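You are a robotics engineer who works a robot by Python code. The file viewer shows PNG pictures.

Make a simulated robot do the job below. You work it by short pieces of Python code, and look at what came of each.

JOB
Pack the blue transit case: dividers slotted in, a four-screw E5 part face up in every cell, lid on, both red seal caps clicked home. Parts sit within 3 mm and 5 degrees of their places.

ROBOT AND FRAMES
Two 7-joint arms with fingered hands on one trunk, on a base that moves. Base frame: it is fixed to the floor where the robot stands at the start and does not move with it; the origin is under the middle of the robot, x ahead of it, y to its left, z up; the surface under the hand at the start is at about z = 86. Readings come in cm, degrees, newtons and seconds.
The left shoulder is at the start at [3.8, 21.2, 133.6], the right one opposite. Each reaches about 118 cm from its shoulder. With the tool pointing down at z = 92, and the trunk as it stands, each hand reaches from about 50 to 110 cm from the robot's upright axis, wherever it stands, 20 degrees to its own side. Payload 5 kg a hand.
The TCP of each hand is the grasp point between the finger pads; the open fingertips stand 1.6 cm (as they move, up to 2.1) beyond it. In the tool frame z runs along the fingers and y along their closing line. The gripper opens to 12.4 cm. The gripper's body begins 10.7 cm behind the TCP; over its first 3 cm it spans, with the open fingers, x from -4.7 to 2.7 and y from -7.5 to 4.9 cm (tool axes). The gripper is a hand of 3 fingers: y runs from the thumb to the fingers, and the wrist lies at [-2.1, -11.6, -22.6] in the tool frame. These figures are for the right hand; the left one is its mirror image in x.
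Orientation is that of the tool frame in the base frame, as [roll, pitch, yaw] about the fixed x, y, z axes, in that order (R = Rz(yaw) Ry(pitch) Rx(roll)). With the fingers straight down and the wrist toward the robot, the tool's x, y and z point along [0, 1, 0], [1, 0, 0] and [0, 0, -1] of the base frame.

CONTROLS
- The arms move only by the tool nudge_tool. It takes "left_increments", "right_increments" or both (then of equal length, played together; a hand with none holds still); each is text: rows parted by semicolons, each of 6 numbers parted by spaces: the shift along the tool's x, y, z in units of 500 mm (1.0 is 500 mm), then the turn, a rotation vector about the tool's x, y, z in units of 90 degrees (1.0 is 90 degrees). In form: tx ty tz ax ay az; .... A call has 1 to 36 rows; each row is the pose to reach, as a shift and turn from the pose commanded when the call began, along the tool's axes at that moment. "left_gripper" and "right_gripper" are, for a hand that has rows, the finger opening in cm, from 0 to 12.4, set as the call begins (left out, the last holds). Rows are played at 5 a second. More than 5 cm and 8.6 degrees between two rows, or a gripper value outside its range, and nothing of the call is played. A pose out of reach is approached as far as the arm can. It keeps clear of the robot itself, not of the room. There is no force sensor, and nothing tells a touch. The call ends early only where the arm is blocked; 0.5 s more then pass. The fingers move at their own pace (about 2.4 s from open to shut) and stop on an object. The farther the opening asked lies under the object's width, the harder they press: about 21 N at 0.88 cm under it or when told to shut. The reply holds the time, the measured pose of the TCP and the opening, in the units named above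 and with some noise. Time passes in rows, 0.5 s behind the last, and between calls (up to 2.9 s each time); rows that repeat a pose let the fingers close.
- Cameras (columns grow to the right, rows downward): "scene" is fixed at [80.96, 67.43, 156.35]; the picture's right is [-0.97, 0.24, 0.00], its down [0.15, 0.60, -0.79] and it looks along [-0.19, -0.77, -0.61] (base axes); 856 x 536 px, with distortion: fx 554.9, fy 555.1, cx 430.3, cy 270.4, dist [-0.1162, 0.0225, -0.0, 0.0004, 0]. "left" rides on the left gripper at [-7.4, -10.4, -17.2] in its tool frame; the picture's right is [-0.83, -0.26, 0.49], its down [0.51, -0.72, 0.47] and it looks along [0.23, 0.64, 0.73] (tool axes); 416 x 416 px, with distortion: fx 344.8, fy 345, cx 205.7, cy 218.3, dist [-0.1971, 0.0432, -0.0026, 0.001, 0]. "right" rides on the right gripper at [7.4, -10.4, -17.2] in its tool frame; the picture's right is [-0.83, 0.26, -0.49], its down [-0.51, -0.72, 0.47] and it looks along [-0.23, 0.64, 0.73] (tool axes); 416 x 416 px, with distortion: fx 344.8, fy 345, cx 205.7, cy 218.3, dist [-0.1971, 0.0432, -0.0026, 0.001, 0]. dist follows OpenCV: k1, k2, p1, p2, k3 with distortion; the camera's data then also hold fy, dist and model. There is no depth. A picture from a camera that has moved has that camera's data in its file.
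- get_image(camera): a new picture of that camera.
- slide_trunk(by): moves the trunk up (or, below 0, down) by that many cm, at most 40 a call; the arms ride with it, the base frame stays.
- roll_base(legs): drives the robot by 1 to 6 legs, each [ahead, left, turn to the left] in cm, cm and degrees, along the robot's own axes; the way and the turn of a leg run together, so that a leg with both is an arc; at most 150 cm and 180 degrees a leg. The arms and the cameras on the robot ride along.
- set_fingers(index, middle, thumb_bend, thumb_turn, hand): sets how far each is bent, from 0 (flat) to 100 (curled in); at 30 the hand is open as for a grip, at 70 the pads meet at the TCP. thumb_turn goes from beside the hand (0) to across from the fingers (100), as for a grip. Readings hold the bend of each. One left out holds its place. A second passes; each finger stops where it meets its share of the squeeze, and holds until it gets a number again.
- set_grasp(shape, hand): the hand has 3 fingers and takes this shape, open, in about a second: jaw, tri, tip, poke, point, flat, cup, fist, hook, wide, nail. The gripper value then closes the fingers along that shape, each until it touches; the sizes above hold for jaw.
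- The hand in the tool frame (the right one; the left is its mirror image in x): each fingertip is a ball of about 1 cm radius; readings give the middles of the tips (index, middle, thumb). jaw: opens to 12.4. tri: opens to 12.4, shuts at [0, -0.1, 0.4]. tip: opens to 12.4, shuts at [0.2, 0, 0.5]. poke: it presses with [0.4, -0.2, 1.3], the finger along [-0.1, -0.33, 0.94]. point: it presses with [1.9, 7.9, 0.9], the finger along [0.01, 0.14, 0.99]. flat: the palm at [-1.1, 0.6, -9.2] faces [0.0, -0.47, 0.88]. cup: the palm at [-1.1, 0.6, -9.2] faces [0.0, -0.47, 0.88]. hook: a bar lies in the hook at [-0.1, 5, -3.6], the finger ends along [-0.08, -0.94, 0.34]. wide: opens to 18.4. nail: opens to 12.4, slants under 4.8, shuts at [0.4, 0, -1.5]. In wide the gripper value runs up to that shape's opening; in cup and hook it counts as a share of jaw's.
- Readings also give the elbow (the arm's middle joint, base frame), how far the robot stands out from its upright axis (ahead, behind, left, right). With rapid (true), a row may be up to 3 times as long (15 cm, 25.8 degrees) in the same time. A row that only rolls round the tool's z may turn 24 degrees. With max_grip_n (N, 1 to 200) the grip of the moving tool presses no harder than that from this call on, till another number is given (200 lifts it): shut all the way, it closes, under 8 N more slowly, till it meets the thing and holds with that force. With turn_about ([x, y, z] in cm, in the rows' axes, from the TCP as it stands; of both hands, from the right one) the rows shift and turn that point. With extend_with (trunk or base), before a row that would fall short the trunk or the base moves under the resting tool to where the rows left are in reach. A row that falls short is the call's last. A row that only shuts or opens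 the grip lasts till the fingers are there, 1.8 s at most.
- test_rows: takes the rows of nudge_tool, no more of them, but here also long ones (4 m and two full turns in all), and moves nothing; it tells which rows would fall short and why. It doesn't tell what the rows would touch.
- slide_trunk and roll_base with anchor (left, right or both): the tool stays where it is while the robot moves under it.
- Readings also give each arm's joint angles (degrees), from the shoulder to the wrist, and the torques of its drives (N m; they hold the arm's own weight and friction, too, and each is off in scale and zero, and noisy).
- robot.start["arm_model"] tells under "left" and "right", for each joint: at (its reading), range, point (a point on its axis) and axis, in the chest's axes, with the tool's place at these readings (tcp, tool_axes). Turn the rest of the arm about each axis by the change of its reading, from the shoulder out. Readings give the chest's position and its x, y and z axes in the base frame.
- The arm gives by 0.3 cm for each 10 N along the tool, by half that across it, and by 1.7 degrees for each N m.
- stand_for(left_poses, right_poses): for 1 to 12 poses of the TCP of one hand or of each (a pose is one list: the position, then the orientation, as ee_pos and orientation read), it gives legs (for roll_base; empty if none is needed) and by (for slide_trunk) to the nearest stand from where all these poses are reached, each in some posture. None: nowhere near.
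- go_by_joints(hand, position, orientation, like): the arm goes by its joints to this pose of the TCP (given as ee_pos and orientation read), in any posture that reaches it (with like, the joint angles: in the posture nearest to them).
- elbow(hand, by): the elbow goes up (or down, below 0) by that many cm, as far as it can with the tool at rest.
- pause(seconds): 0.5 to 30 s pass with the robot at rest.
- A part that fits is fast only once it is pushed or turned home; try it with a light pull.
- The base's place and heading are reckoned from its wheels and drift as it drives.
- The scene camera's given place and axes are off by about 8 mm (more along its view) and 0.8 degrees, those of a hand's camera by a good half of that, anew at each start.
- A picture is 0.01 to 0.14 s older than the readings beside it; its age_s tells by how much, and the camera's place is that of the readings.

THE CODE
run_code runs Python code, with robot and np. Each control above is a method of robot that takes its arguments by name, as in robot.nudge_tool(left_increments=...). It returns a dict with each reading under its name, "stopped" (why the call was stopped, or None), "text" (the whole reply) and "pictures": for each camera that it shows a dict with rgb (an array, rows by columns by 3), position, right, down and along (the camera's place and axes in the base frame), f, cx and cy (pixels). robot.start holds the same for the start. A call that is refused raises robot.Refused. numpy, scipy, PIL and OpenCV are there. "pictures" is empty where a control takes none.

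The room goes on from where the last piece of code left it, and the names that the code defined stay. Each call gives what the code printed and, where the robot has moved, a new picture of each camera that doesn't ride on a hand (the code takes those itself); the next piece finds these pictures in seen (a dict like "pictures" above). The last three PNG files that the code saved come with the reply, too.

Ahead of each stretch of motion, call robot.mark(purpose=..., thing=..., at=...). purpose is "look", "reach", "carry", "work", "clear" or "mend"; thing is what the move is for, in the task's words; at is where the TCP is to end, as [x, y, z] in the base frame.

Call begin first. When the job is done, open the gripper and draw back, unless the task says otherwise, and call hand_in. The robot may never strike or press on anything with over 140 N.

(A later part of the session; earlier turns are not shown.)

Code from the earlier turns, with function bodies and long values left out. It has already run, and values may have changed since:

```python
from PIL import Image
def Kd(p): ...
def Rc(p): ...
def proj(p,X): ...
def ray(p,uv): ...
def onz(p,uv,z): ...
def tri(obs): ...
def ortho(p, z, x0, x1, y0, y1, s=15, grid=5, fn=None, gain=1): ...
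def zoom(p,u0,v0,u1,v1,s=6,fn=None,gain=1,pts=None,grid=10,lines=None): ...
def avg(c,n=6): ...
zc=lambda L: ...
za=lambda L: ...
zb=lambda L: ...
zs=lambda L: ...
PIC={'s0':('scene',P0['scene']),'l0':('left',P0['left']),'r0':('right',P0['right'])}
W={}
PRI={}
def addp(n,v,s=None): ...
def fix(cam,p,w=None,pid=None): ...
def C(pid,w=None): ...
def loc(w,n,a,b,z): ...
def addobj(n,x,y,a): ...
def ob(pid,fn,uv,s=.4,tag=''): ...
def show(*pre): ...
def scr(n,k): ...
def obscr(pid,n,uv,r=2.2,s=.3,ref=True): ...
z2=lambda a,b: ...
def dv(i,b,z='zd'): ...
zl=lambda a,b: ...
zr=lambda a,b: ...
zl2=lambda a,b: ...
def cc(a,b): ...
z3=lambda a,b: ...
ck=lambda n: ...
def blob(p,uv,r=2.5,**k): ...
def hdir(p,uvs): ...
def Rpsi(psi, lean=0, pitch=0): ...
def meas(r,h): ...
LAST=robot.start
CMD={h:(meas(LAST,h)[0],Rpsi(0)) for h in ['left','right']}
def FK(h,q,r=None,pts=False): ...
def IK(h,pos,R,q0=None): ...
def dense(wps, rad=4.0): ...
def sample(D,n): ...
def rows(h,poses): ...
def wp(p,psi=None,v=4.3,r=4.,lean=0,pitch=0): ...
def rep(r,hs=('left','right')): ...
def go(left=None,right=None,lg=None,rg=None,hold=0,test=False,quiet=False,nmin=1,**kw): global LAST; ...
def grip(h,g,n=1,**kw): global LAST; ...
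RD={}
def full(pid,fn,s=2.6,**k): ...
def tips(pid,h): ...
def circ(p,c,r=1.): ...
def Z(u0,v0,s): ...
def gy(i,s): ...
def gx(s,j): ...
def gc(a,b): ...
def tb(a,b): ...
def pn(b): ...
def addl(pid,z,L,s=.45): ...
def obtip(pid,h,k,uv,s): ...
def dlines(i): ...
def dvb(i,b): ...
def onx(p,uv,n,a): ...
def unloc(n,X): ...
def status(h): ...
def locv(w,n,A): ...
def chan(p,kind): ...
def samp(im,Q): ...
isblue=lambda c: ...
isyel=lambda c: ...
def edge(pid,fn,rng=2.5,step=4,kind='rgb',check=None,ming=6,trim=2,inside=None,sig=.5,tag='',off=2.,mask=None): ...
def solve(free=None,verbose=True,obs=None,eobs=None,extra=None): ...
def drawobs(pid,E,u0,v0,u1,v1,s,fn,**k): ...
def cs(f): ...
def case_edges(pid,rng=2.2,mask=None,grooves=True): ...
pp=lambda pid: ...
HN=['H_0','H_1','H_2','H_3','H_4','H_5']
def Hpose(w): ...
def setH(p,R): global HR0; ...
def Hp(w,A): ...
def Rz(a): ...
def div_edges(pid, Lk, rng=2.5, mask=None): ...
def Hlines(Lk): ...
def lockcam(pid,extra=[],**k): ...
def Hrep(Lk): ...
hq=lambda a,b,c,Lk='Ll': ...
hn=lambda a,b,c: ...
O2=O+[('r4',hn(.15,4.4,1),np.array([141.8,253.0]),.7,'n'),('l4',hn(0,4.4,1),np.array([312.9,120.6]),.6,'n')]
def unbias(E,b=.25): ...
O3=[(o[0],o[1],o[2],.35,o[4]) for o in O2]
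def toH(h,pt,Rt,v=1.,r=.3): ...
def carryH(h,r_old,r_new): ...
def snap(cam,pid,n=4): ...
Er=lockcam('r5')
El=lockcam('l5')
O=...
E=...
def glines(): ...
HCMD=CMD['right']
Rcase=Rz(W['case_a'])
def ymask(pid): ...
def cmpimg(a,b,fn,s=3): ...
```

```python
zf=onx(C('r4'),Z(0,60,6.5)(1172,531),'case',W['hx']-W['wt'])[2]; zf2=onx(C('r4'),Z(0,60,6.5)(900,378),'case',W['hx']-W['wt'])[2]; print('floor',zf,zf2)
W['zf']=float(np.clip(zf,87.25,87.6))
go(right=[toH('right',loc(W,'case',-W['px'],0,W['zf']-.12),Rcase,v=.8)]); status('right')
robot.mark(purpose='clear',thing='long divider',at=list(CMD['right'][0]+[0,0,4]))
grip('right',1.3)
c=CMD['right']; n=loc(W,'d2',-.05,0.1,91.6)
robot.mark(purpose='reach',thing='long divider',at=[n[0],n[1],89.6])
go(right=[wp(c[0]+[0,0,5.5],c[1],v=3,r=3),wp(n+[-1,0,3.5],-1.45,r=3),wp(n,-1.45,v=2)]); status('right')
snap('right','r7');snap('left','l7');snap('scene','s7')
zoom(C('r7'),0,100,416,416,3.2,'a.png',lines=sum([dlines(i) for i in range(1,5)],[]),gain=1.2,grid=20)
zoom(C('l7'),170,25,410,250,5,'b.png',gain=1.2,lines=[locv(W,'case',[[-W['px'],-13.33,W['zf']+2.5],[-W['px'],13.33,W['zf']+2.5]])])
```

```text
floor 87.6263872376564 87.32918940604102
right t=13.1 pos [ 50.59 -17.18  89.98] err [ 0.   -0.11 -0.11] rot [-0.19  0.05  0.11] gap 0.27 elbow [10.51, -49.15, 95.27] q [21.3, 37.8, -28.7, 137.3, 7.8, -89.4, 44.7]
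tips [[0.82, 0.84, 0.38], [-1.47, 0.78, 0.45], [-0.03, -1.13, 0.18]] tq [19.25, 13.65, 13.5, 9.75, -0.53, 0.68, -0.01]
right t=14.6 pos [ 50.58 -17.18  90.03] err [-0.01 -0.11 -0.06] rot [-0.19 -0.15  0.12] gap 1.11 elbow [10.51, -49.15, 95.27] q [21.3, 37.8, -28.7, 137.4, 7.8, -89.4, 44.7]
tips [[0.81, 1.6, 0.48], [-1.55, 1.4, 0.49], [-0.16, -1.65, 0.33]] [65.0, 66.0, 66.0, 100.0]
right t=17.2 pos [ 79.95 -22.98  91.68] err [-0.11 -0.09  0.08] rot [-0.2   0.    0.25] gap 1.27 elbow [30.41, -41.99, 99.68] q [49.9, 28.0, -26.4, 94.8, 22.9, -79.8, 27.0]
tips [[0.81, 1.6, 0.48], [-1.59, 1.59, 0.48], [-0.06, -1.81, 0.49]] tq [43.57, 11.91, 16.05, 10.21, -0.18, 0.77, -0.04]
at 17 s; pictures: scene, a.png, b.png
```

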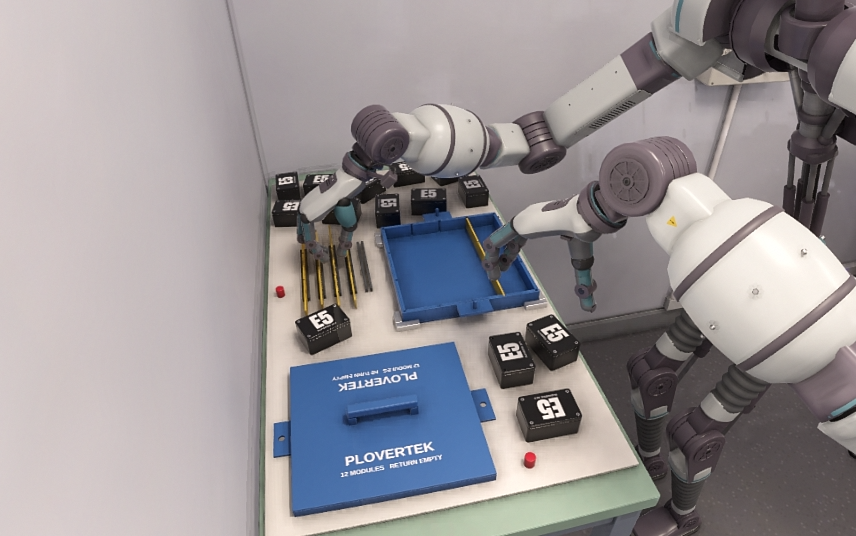

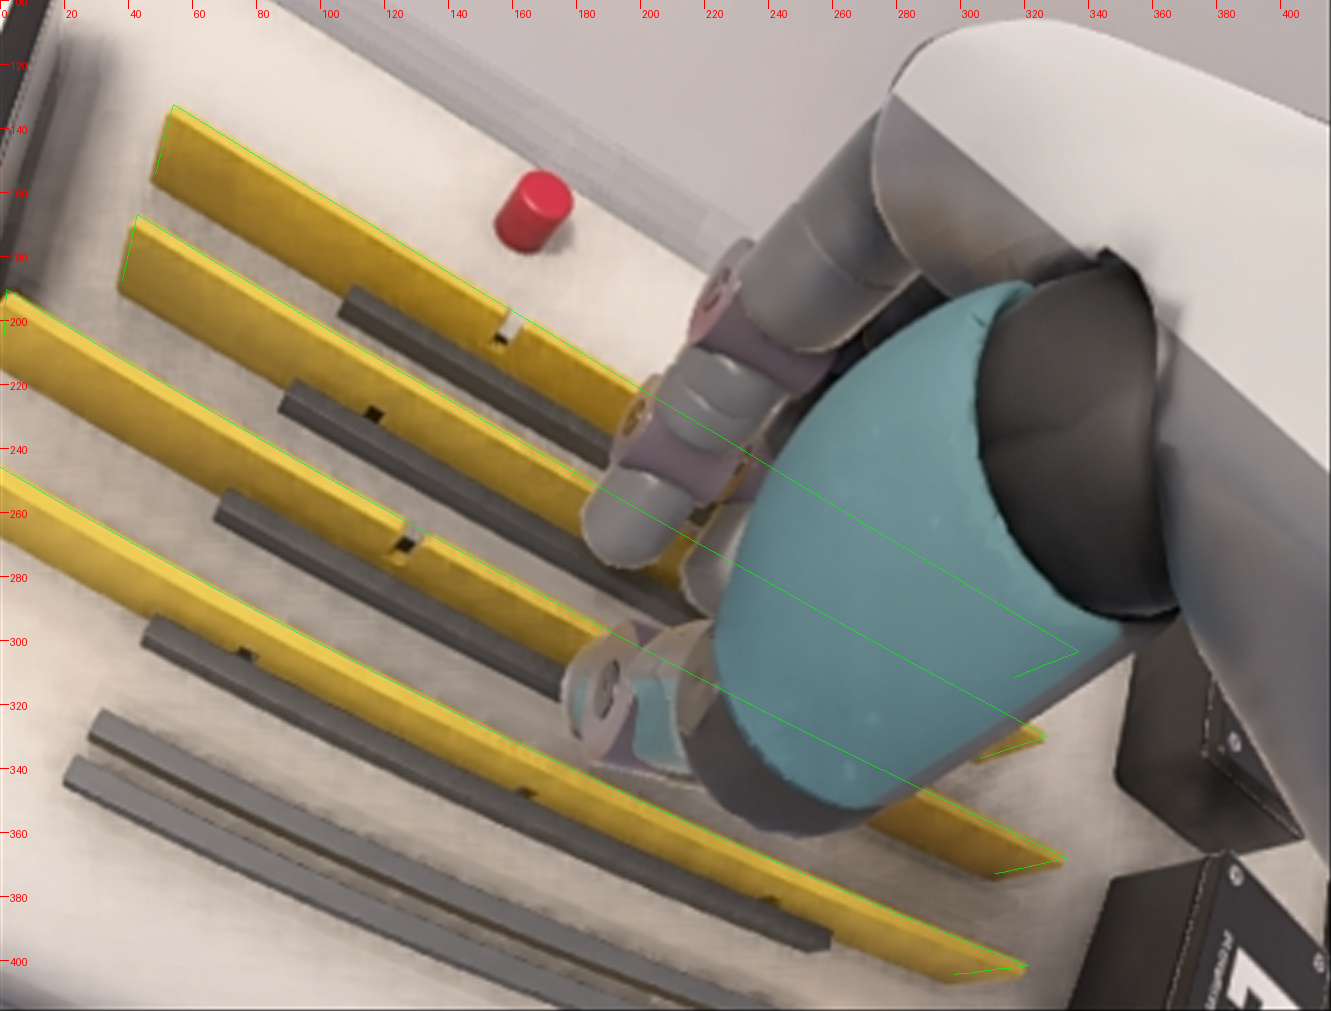

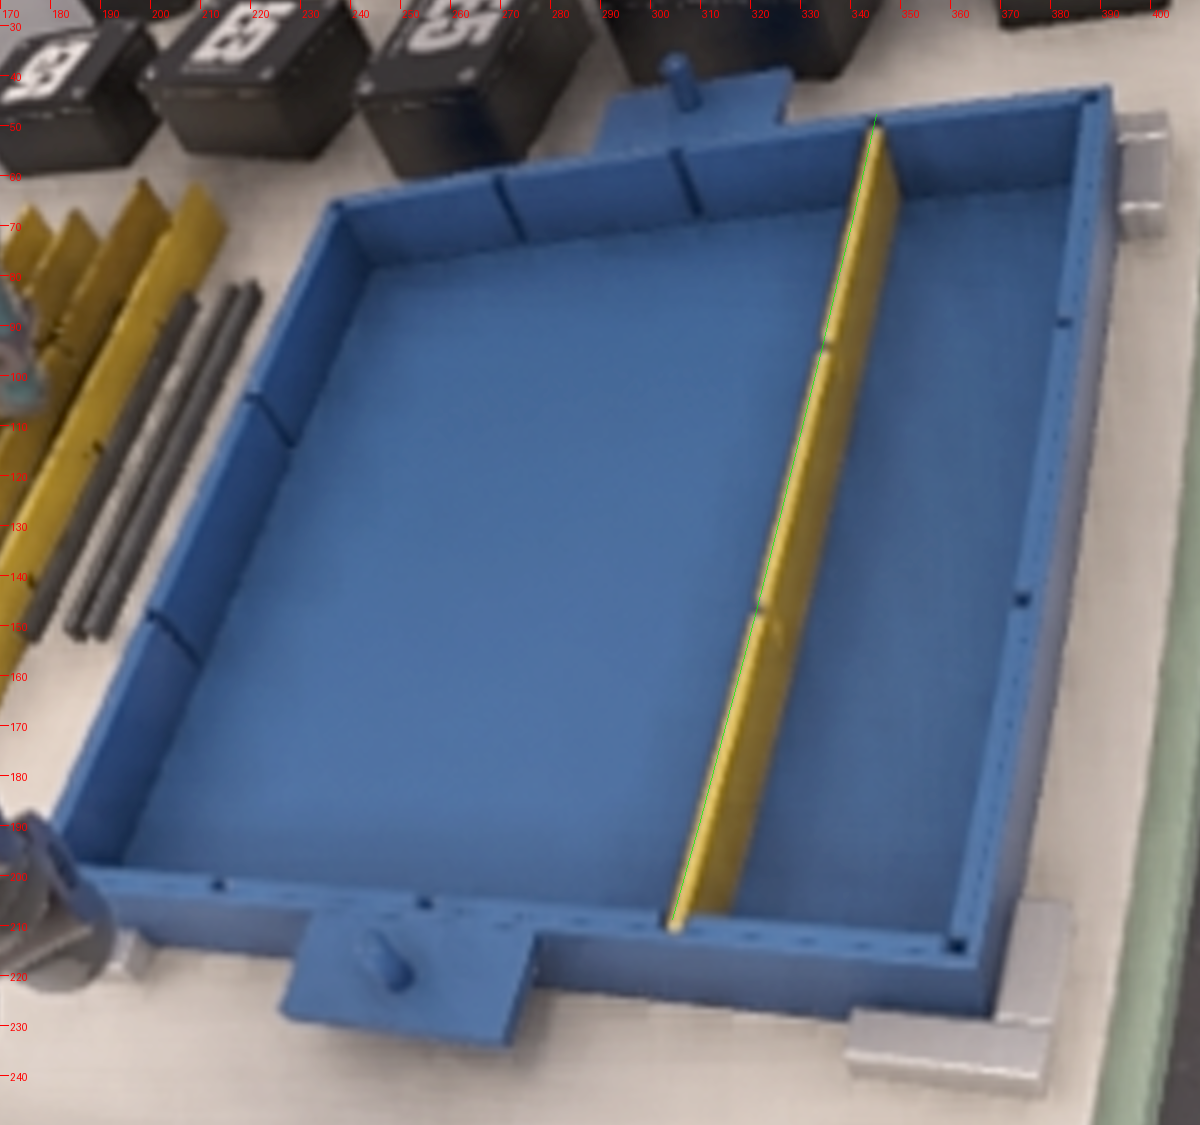

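```python
W['zf']=87.4
c=loc(W,'d2',-.06,0.05,89.62)
go(right=[wp(c,-1.5,v=.7)],rg=0.65); status('right')
grip('right',0); status('right')
snap('right','r8')
zoom(C('r8'),0,150,416,416,3.2,'a.png',gain=1.2,grid=20)
```

```text
right t=18.3 pos [ 80.08 -23.04  89.77] err [ 0.03 -0.1   0.15] rot [-0.31 -0.49  0.3 ] gap 0.72 elbow [29.7, -42.07, 99.2] q [48.8, 27.8, -26.6, 93.9, 22.0, -77.6, 27.0]
tips [[0.77, 0.98, 0.38], [-1.56, 1.25, 0.41], [0.06, -1.2, 0.29]] tq [40.85, 12.59, 14.59, 8.17, -0.32, 0.6, -0.15]
right t=19.7 pos [ 80.1  -23.02  89.76] err [ 0.05 -0.08  0.14] rot [-0.31 -0.59  0.3 ] gap 0.16 elbow [29.7, -42.07, 99.2] q [48.8, 27.8, -26.7, 93.9, 21.9, -77.6, 27.0]
tips [[0.97, 0.79, 0.62], [-1.57, 0.88, 0.48], [0.07, -1.01, 0.31]] [70.0, 70.0, 69.0, 100.0]
tips [[0.97, 0.79, 0.62], [-1.57, 0.88, 0.48], [0.07, -1.01, 0.31]] tq [40.99, 11.21, 15.73, 8.33, -0.13, 0.33, -0.06]
at 20 s; pictures: scene, a.png
```

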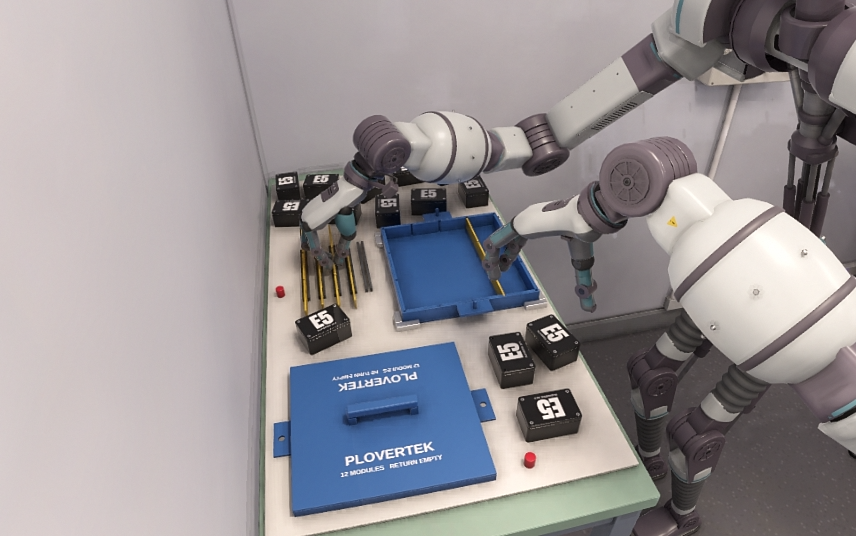

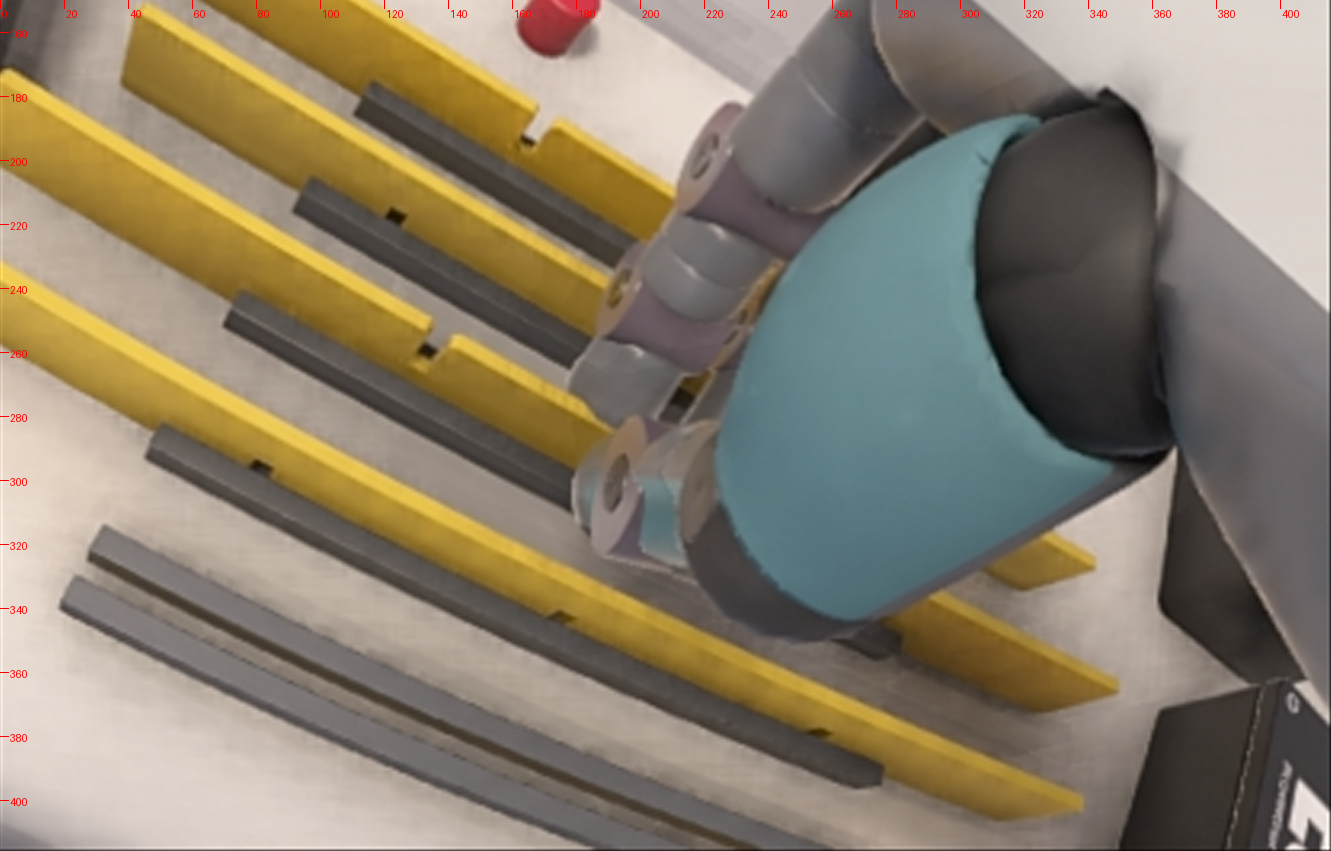

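```python
GOOD=toH('right',loc(W,'case',-W['px'],0,W['zc']+.9),Rcase)   # hand pose that held the first one true
ex=Rcase[:,0]; ey=Rcase[:,1]
tg=GOOD[0]+ex*W['px']+[0,-.08,0]
robot.mark(purpose='carry',thing='long divider',at=[tg[0],tg[1],90])
c=CMD['right'][0]
go(right=[wp(c+[0.03,0,2.5],-1.5,v=1.2,r=.5),wp(c+[0.03,0,6.7],-1.5,v=3,r=3),wp([tg[0]+3,tg[1],96.0],GOOD[1],r=2),wp(tg,GOOD[1],v=2)]); status('right')
snap('right','r9');snap('left','l9');snap('scene','s9')
setH(loc(W,'case',0,0,W['zc']+.9),Rcase)
Er=lockcam('r9'); El=lockcam('l9')
zoom(C('r9'),0,120,380,400,3.6,'a.png',lines=Hlines('Ll'),gain=1.3,grid=20)
zoom(C('l9'),220,90,320,225,9,'c.png',lines=Hlines('Ll'),gain=1.3)
```

```text
right t=22.4 pos [ 56.53 -17.32  93.71] err [-0.16 -0.02  0.05] rot [0.21 0.14 0.31] gap 0.11 elbow [16.36, -47.73, 95.53] q [30.1, 35.3, -27.2, 132.3, 13.6, -92.5, 41.5]
tips [[0.97, 0.79, 0.62], [-1.57, 0.88, 0.48], [0.07, -1.01, 0.31]] tq [25.04, 12.31, 13.37, 7.65, -0.47, 0.49, 0.12]
at 22 s; pictures: scene, a.png, c.png
```

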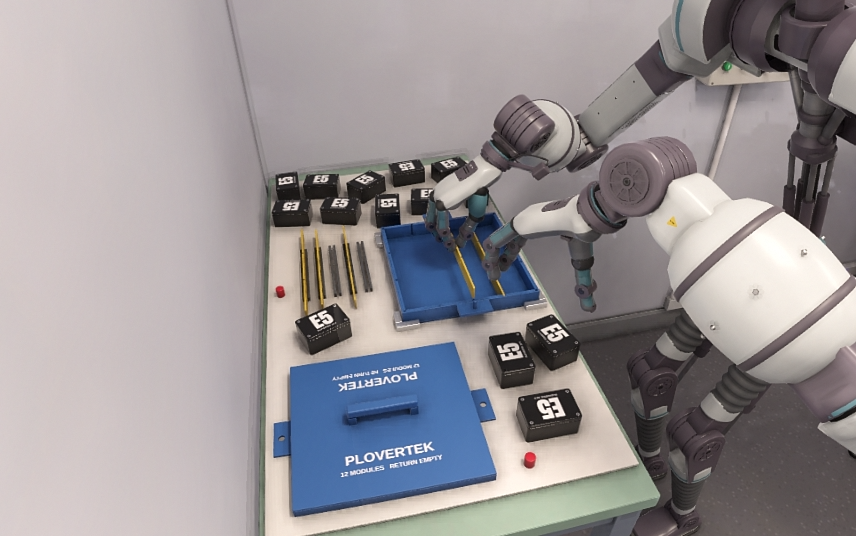

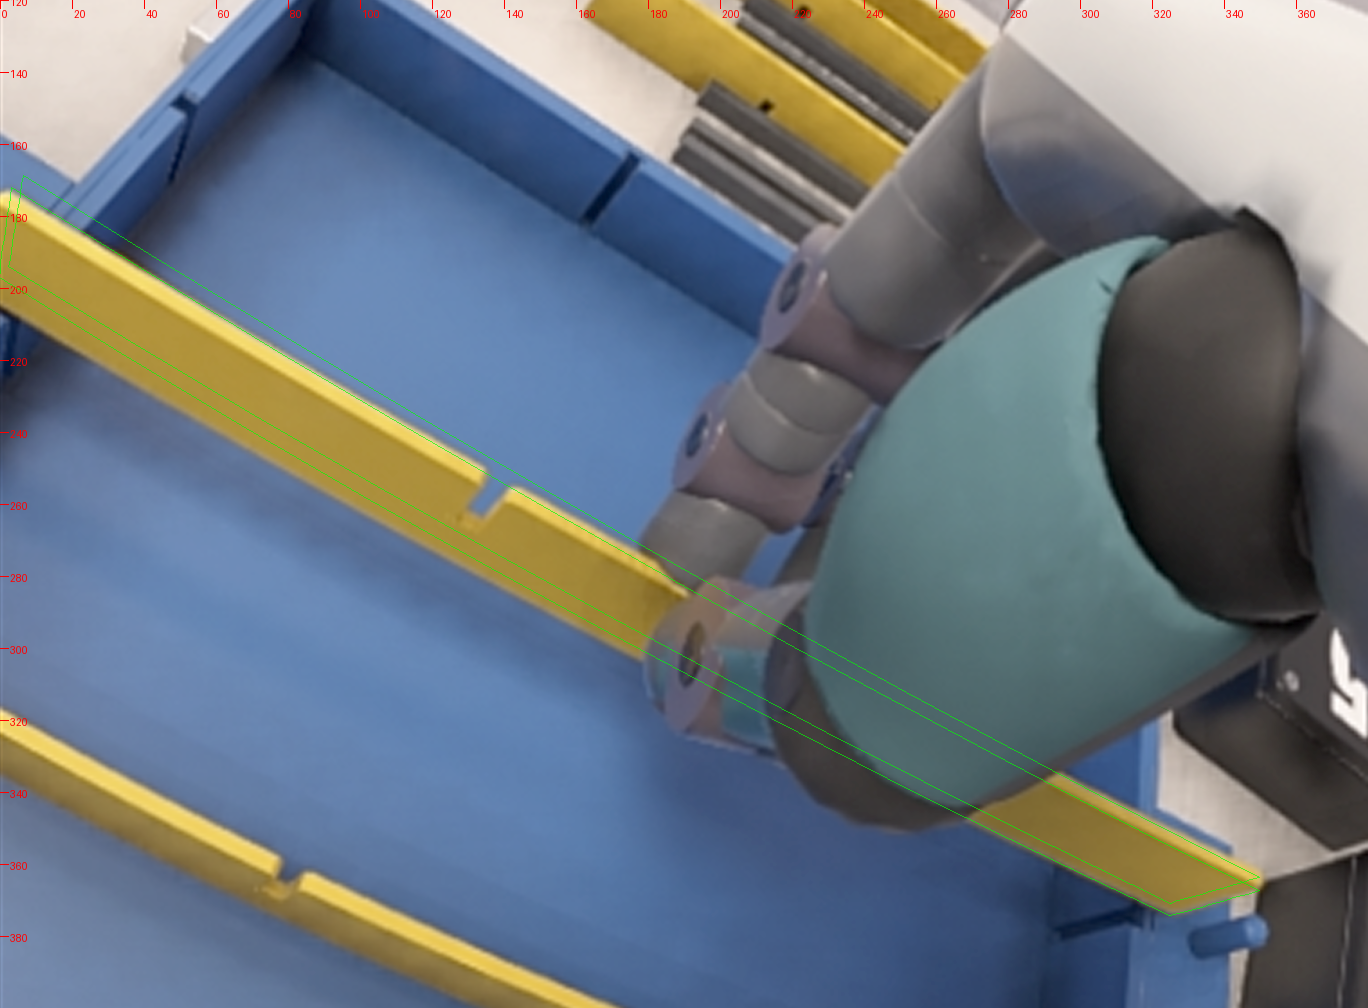

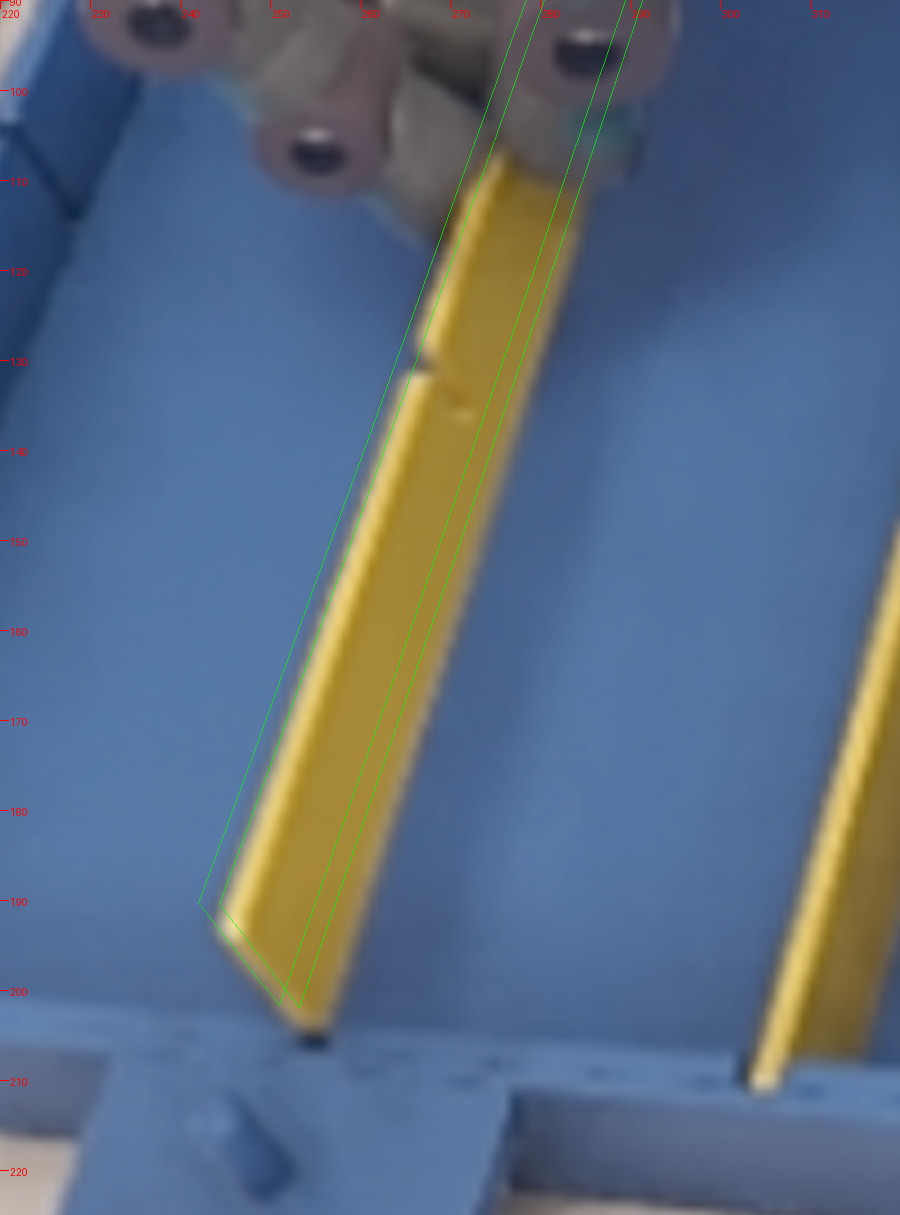

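```python
def fitdiv(k,O,Lk='Ll',smask=None,first=True):
    r,l,s='r'+k,'l'+k,'s'+k
    O=[(a,f,np.array(uv,float),sg,'pt') for a,f,uv,sg in O]
    if first: solve(HN,obs=O,eobs=[],verbose=False)
    Er=lockcam(r); El=lockcam(l)
    for it in range(2):
        E=unbias(div_edges(r,Lk)+div_edges(l,Lk))+unbias(div_edges(s,Lk,rng=1.5,mask=smask))
        solve(HN+pp(r)+pp(l),obs=O,eobs=E+Er+El,verbose=it)
    Hrep(Lk); return E
za_=Z(0,120,3.6); zc_=Z(220,90,9)
E=fitdiv('9',[('r9',hq(0,-1,1),za_(1264,884),.6),('r9',hq(.15,1,1),za_(11,188),.6),('r9',hn(.15,4.4,1),za_(501,477),.6),('l9',hq(0,1,1),zc_(232,930),.6),('l9',hq(0,1,0),zc_(318,1035),.7),('l9',hn(0,4.4,1),zc_(424,364),.6)])
zoom(C('r9'),0,140,160,280,7,'a.png',lines=Hlines('Ll')+glines(),gain=1.3)
zoom(C('r9'),285,340,360,395,15,'b.png',lines=Hlines('Ll')+glines(),gain=1.3)
zoom(C('s9'),430,215,500,315,10,'c.png',lines=Hlines('Ll')+glines(),gain=1.3)
```

```text
r9 0.34; l9 0.19; s9 0.07
worst [('r9', 'pt', [-1.6, 0.3]), ('r9', 'pt', [-0.7, -1.1]), ('l9', 'pt', [-0.6, -0.8]), ('l9', 'pt', [-0.1, -0.6]), ('r9', 'gx10.5-1[5]', [-0.5, 0.1]), ('l9', 'ix11[9]', [-0.1, 0.5]), ('l9', 'gx10.5-1[3]', [0.3, 0.1])]
ends (case frame) bottom+,bottom-,top+,top-
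 [[-0.25, 13.45, 90.75], [-0.07, -13.2, 91.25], [-0.21, 13.5, 93.24], [-0.03, -13.16, 93.74]] 
rot vs case [-1.07  0.93  0.38] sd [np.float64(0.015), np.float64(0.022), np.float64(0.024), np.float64(0.101), np.float64(0.373), np.float64(0.06)]
at 22 s; pictures: a.png, b.png, c.png
```

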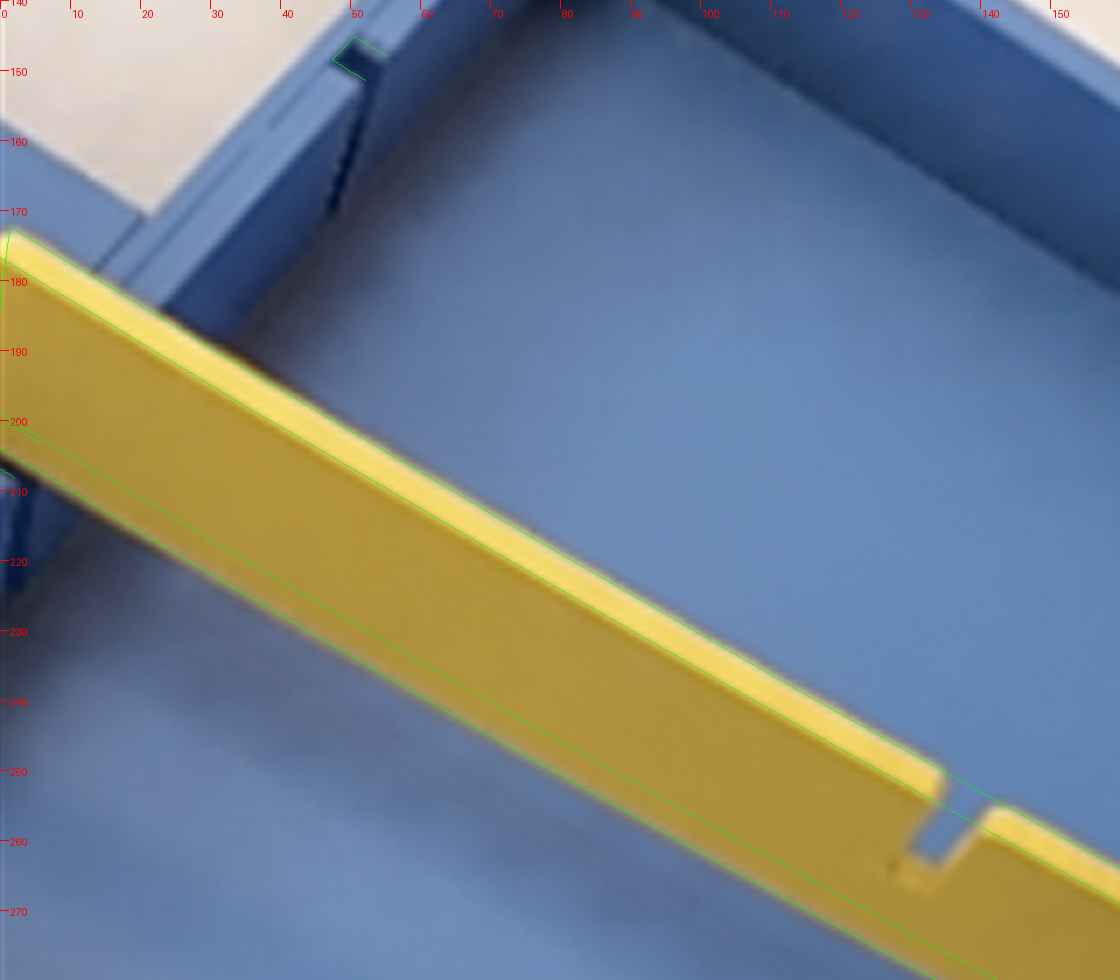

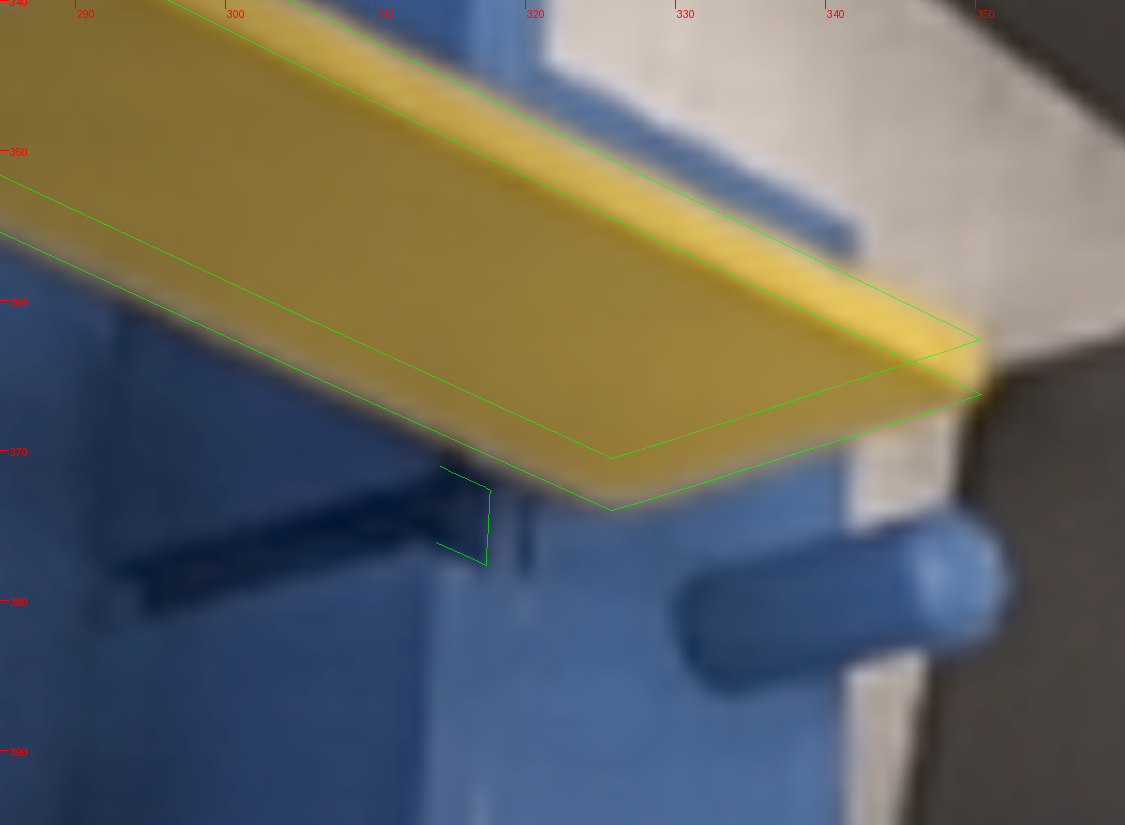

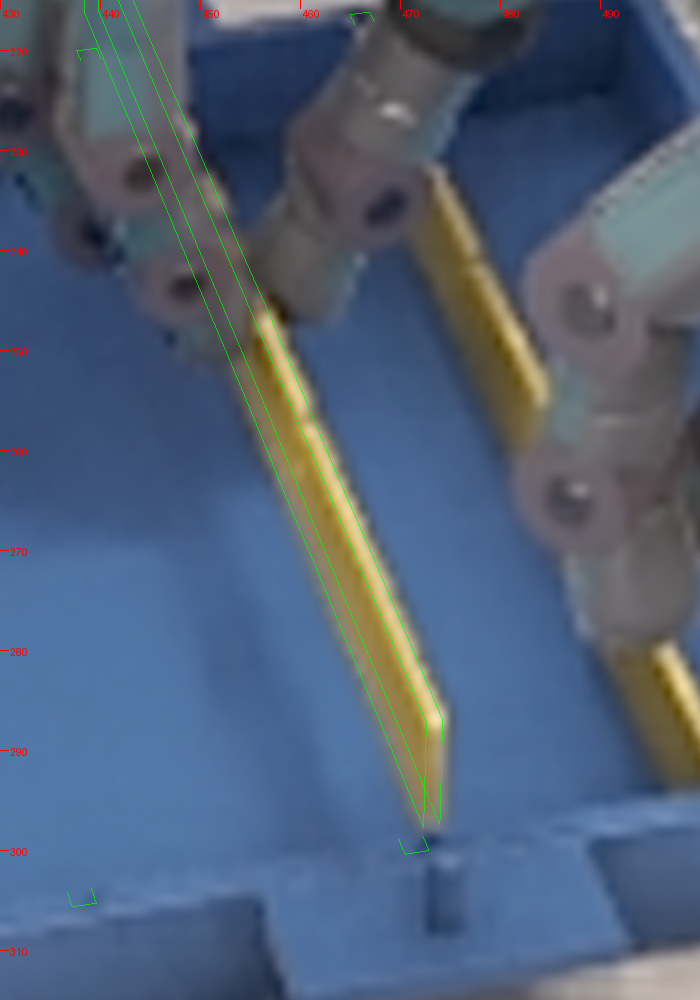

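```python
HCMD=CMD['right']; pr=LAST
ptsR=[(hq(0,-1,1),proj(C('r9'),hq(0,-1,1)(W))),(hq(.15,1,1),proj(C('r9'),hq(.15,1,1)(W))),(hn(.15,4.4,1),proj(C('r9'),hn(.15,4.4,1)(W)))]
go(right=[toH('right',loc(W,'case',0,0,W['zc']+.25),Rcase,v=.6)],nmin=2); status('right')
carryH('right',pr,LAST)
snap('right','r10');snap('left','l10');snap('scene','s10')
E=fitdiv('10',[('r10',f,uv,.5) for f,uv in ptsR])
zoom(C('r10'),285,340,360,395,12,'b.png',lines=Hlines('Ll')+glines(),gain=1.3)
zoom(C('l10'),220,170,300,225,12,'c.png',lines=Hlines('Ll')+glines(),gain=1.3)
```

```text
right t=23.2 pos [ 56.71 -17.43  92.98] err [-0.09  0.04 -0.08] rot [-0.06 -0.03  0.11] gap 0.11 elbow [15.48, -47.39, 95.31] q [28.6, 35.6, -26.8, 132.2, 12.5, -90.2, 42.2]
tips [[0.97, 0.79, 0.62], [-1.57, 0.88, 0.48], [0.07, -1.01, 0.31]] tq [25.53, 13.64, 15.15, 8.9, -0.55, 0.77, 0.1]
r10 0.12; l10 0.14; s10 0.07
worst [('l10', 'ix11[8]', [-0.1, 0.6]), ('r10', 'gx10.5-1[5]', [-0.5, 0.0]), ('l10', 'iy11.5[6]', [-0.3, 0.1]), ('r10', 'H111[65]', [-0.1, 0.3]), ('l10', 'H111[25]', [0.1, 0.3]), ('r10', 'iy-10.5[7]', [0.0, 0.3]), ('l10', 'gx1-0.51[2]', [0.2, 0.1])]
ends (case frame) bottom+,bottom-,top+,top-
 [[0.1, 13.23, 90.23], [0.04, -13.43, 90.45], [0.09, 13.25, 92.72], [0.03, -13.41, 92.94]] 
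rot vs case [-0.46 -0.22 -0.13] sd [np.float64(0.015), np.float64(0.019), np.float64(0.022), np.float64(0.108), np.float64(0.368), np.float64(0.061)]
at 23 s; pictures: scene, b.png, c.png
```

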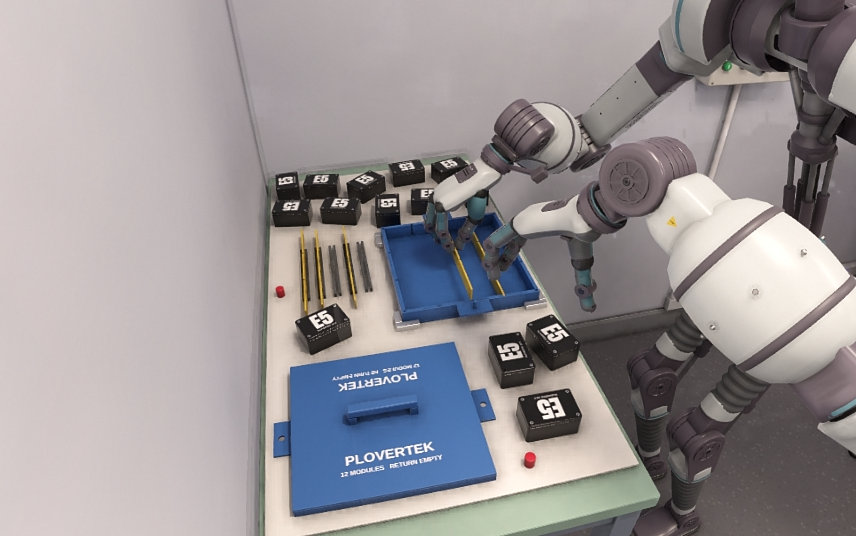

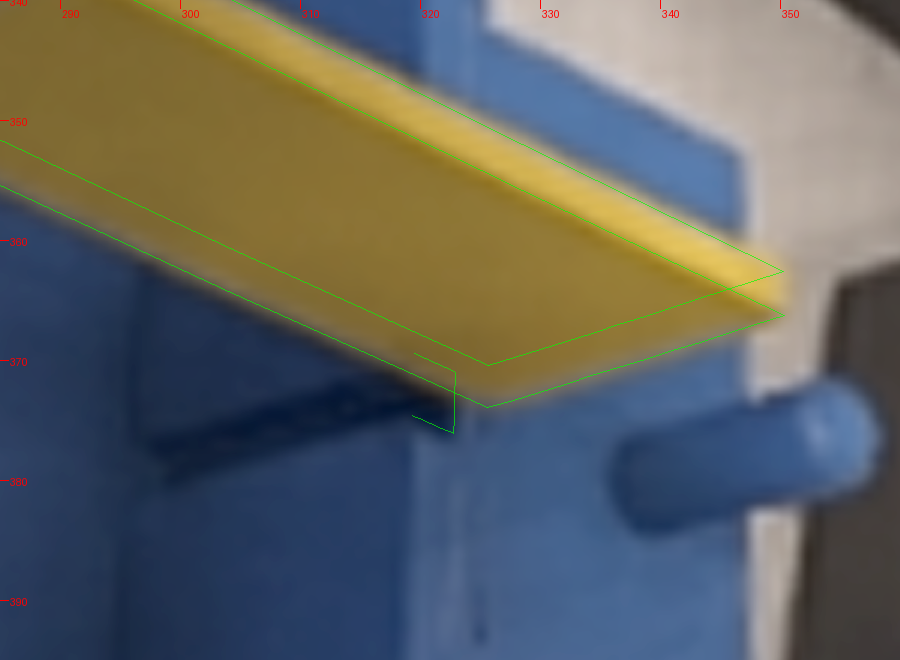

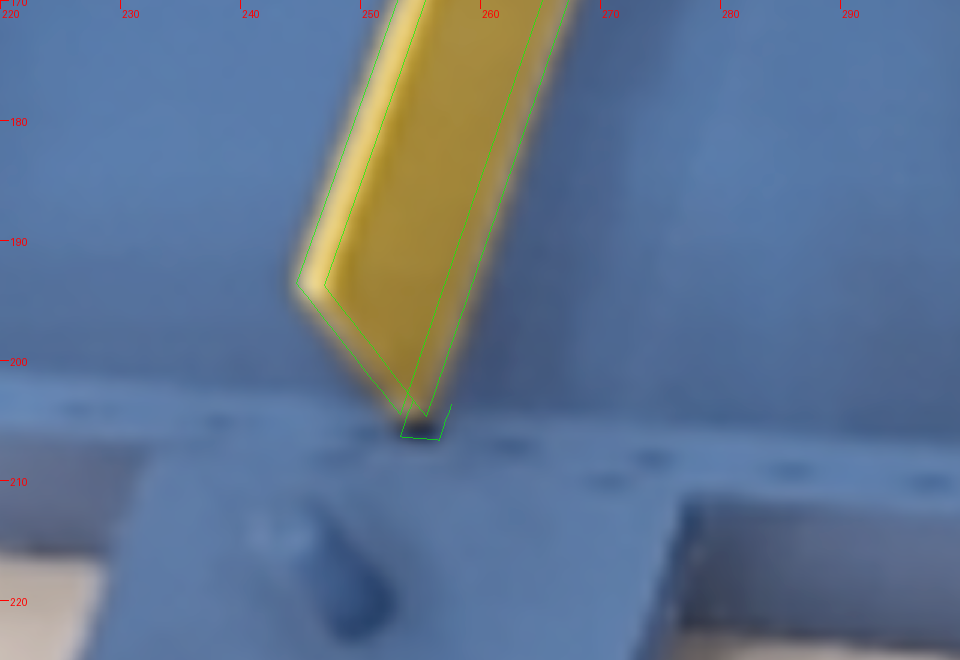

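```python
def slip(pid,Lk):
    # where the held divider lies in the hand picture against its pose carried with the hand camera
    E=unbias(div_edges(pid,Lk,rng=4)); p=C(pid); out={}
    for e in E:
        S=e[1](W); X=S[0]+e[2][:,None]*(S[1]-S[0]); r=((proj(p,X)-e[3])*e[4]).sum(1)
        if e[6][1]=='1':
            for nm,m in (('a',e[2]<.3),('b',e[2]>.7)):
                if m.sum()>2: out[e[6]+nm]=round(float(np.median(r[m])),1)
    return out
def carryC(a,b):
    pa,pb=C(a),C(b); p,R=Hpose(W); dR=Rc(pb).T@Rc(pa); setH(pb['position']+dR@(p-pa['position']),dR@R)
def sink(k0,k1,a,b,Rt,Lk):
    global HCMD
    HCMD=CMD['right']
    robot.mark(purpose='work',thing='divider',at=list(loc(W,'case',a,b,90)))
    z0=Hpose(W)[0][2]
    w1=toH('right',loc(W,'case',a,b,z0-.03),Rt,v=.2,r=.03); w2=toH('right',loc(W,'case',a,b,W['zc']-.7),Rt,v=.4); w3=toH('right',loc(W,'case',a,b,W['zf']-.08),Rt,v=.8)
    go(right=[w1,w2]); status('right'); snap('right','r'+k1); carryC('r'+k0,'r'+k1); s=slip('r'+k1,Lk); print('slip',s)
    cmpimg('r'+k0,'r'+k1,'a.png')
    return w3,(len(s)>=3 and max(abs(v) for v in s.values())<1.5)
w3,ok=sink('10','11',0,0,Rcase,'Ll')
if ok: go(right=[w3]); status('right'); snap('left','l11'); zoom(C('l11'),170,25,410,250,5,'b.png',gain=1.2)
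```

```text
right t=24.3 pos [ 56.72 -17.54  92.27] err [-0.02 -0.15  0.1 ] rot [ 0.19  0.14 -0.02] gap 0.1 elbow [14.97, -47.65, 95.45] q [27.8, 35.5, -26.6, 131.5, 12.7, -89.0, 42.3]
tips [[0.97, 0.79, 0.62], [-1.57, 0.88, 0.48], [0.07, -1.01, 0.31]] tq [25.96, 12.42, 14.05, 10.26, -0.64, 0.81, 0.3]
slip {'H100a': 0.4, 'H100b': -0.4, 'H111a': -0.4, 'H111b': 0.4}
right t=25.3 pos [ 56.66 -17.59  90.16] err [-0.08 -0.2   0.11] rot [ 0.19  0.14 -0.02] gap 0.1 elbow [13.9, -47.88, 95.47] q [26.6, 35.9, -27.6, 130.2, 11.5, -86.3, 42.9]
tips [[0.97, 0.79, 0.62], [-1.57, 0.88, 0.48], [0.07, -1.01, 0.31]] tq [22.7, 14.76, 14.18, 8.23, -0.45, 0.52, 0.03]
at 25 s; pictures: scene, a.png, b.png
```

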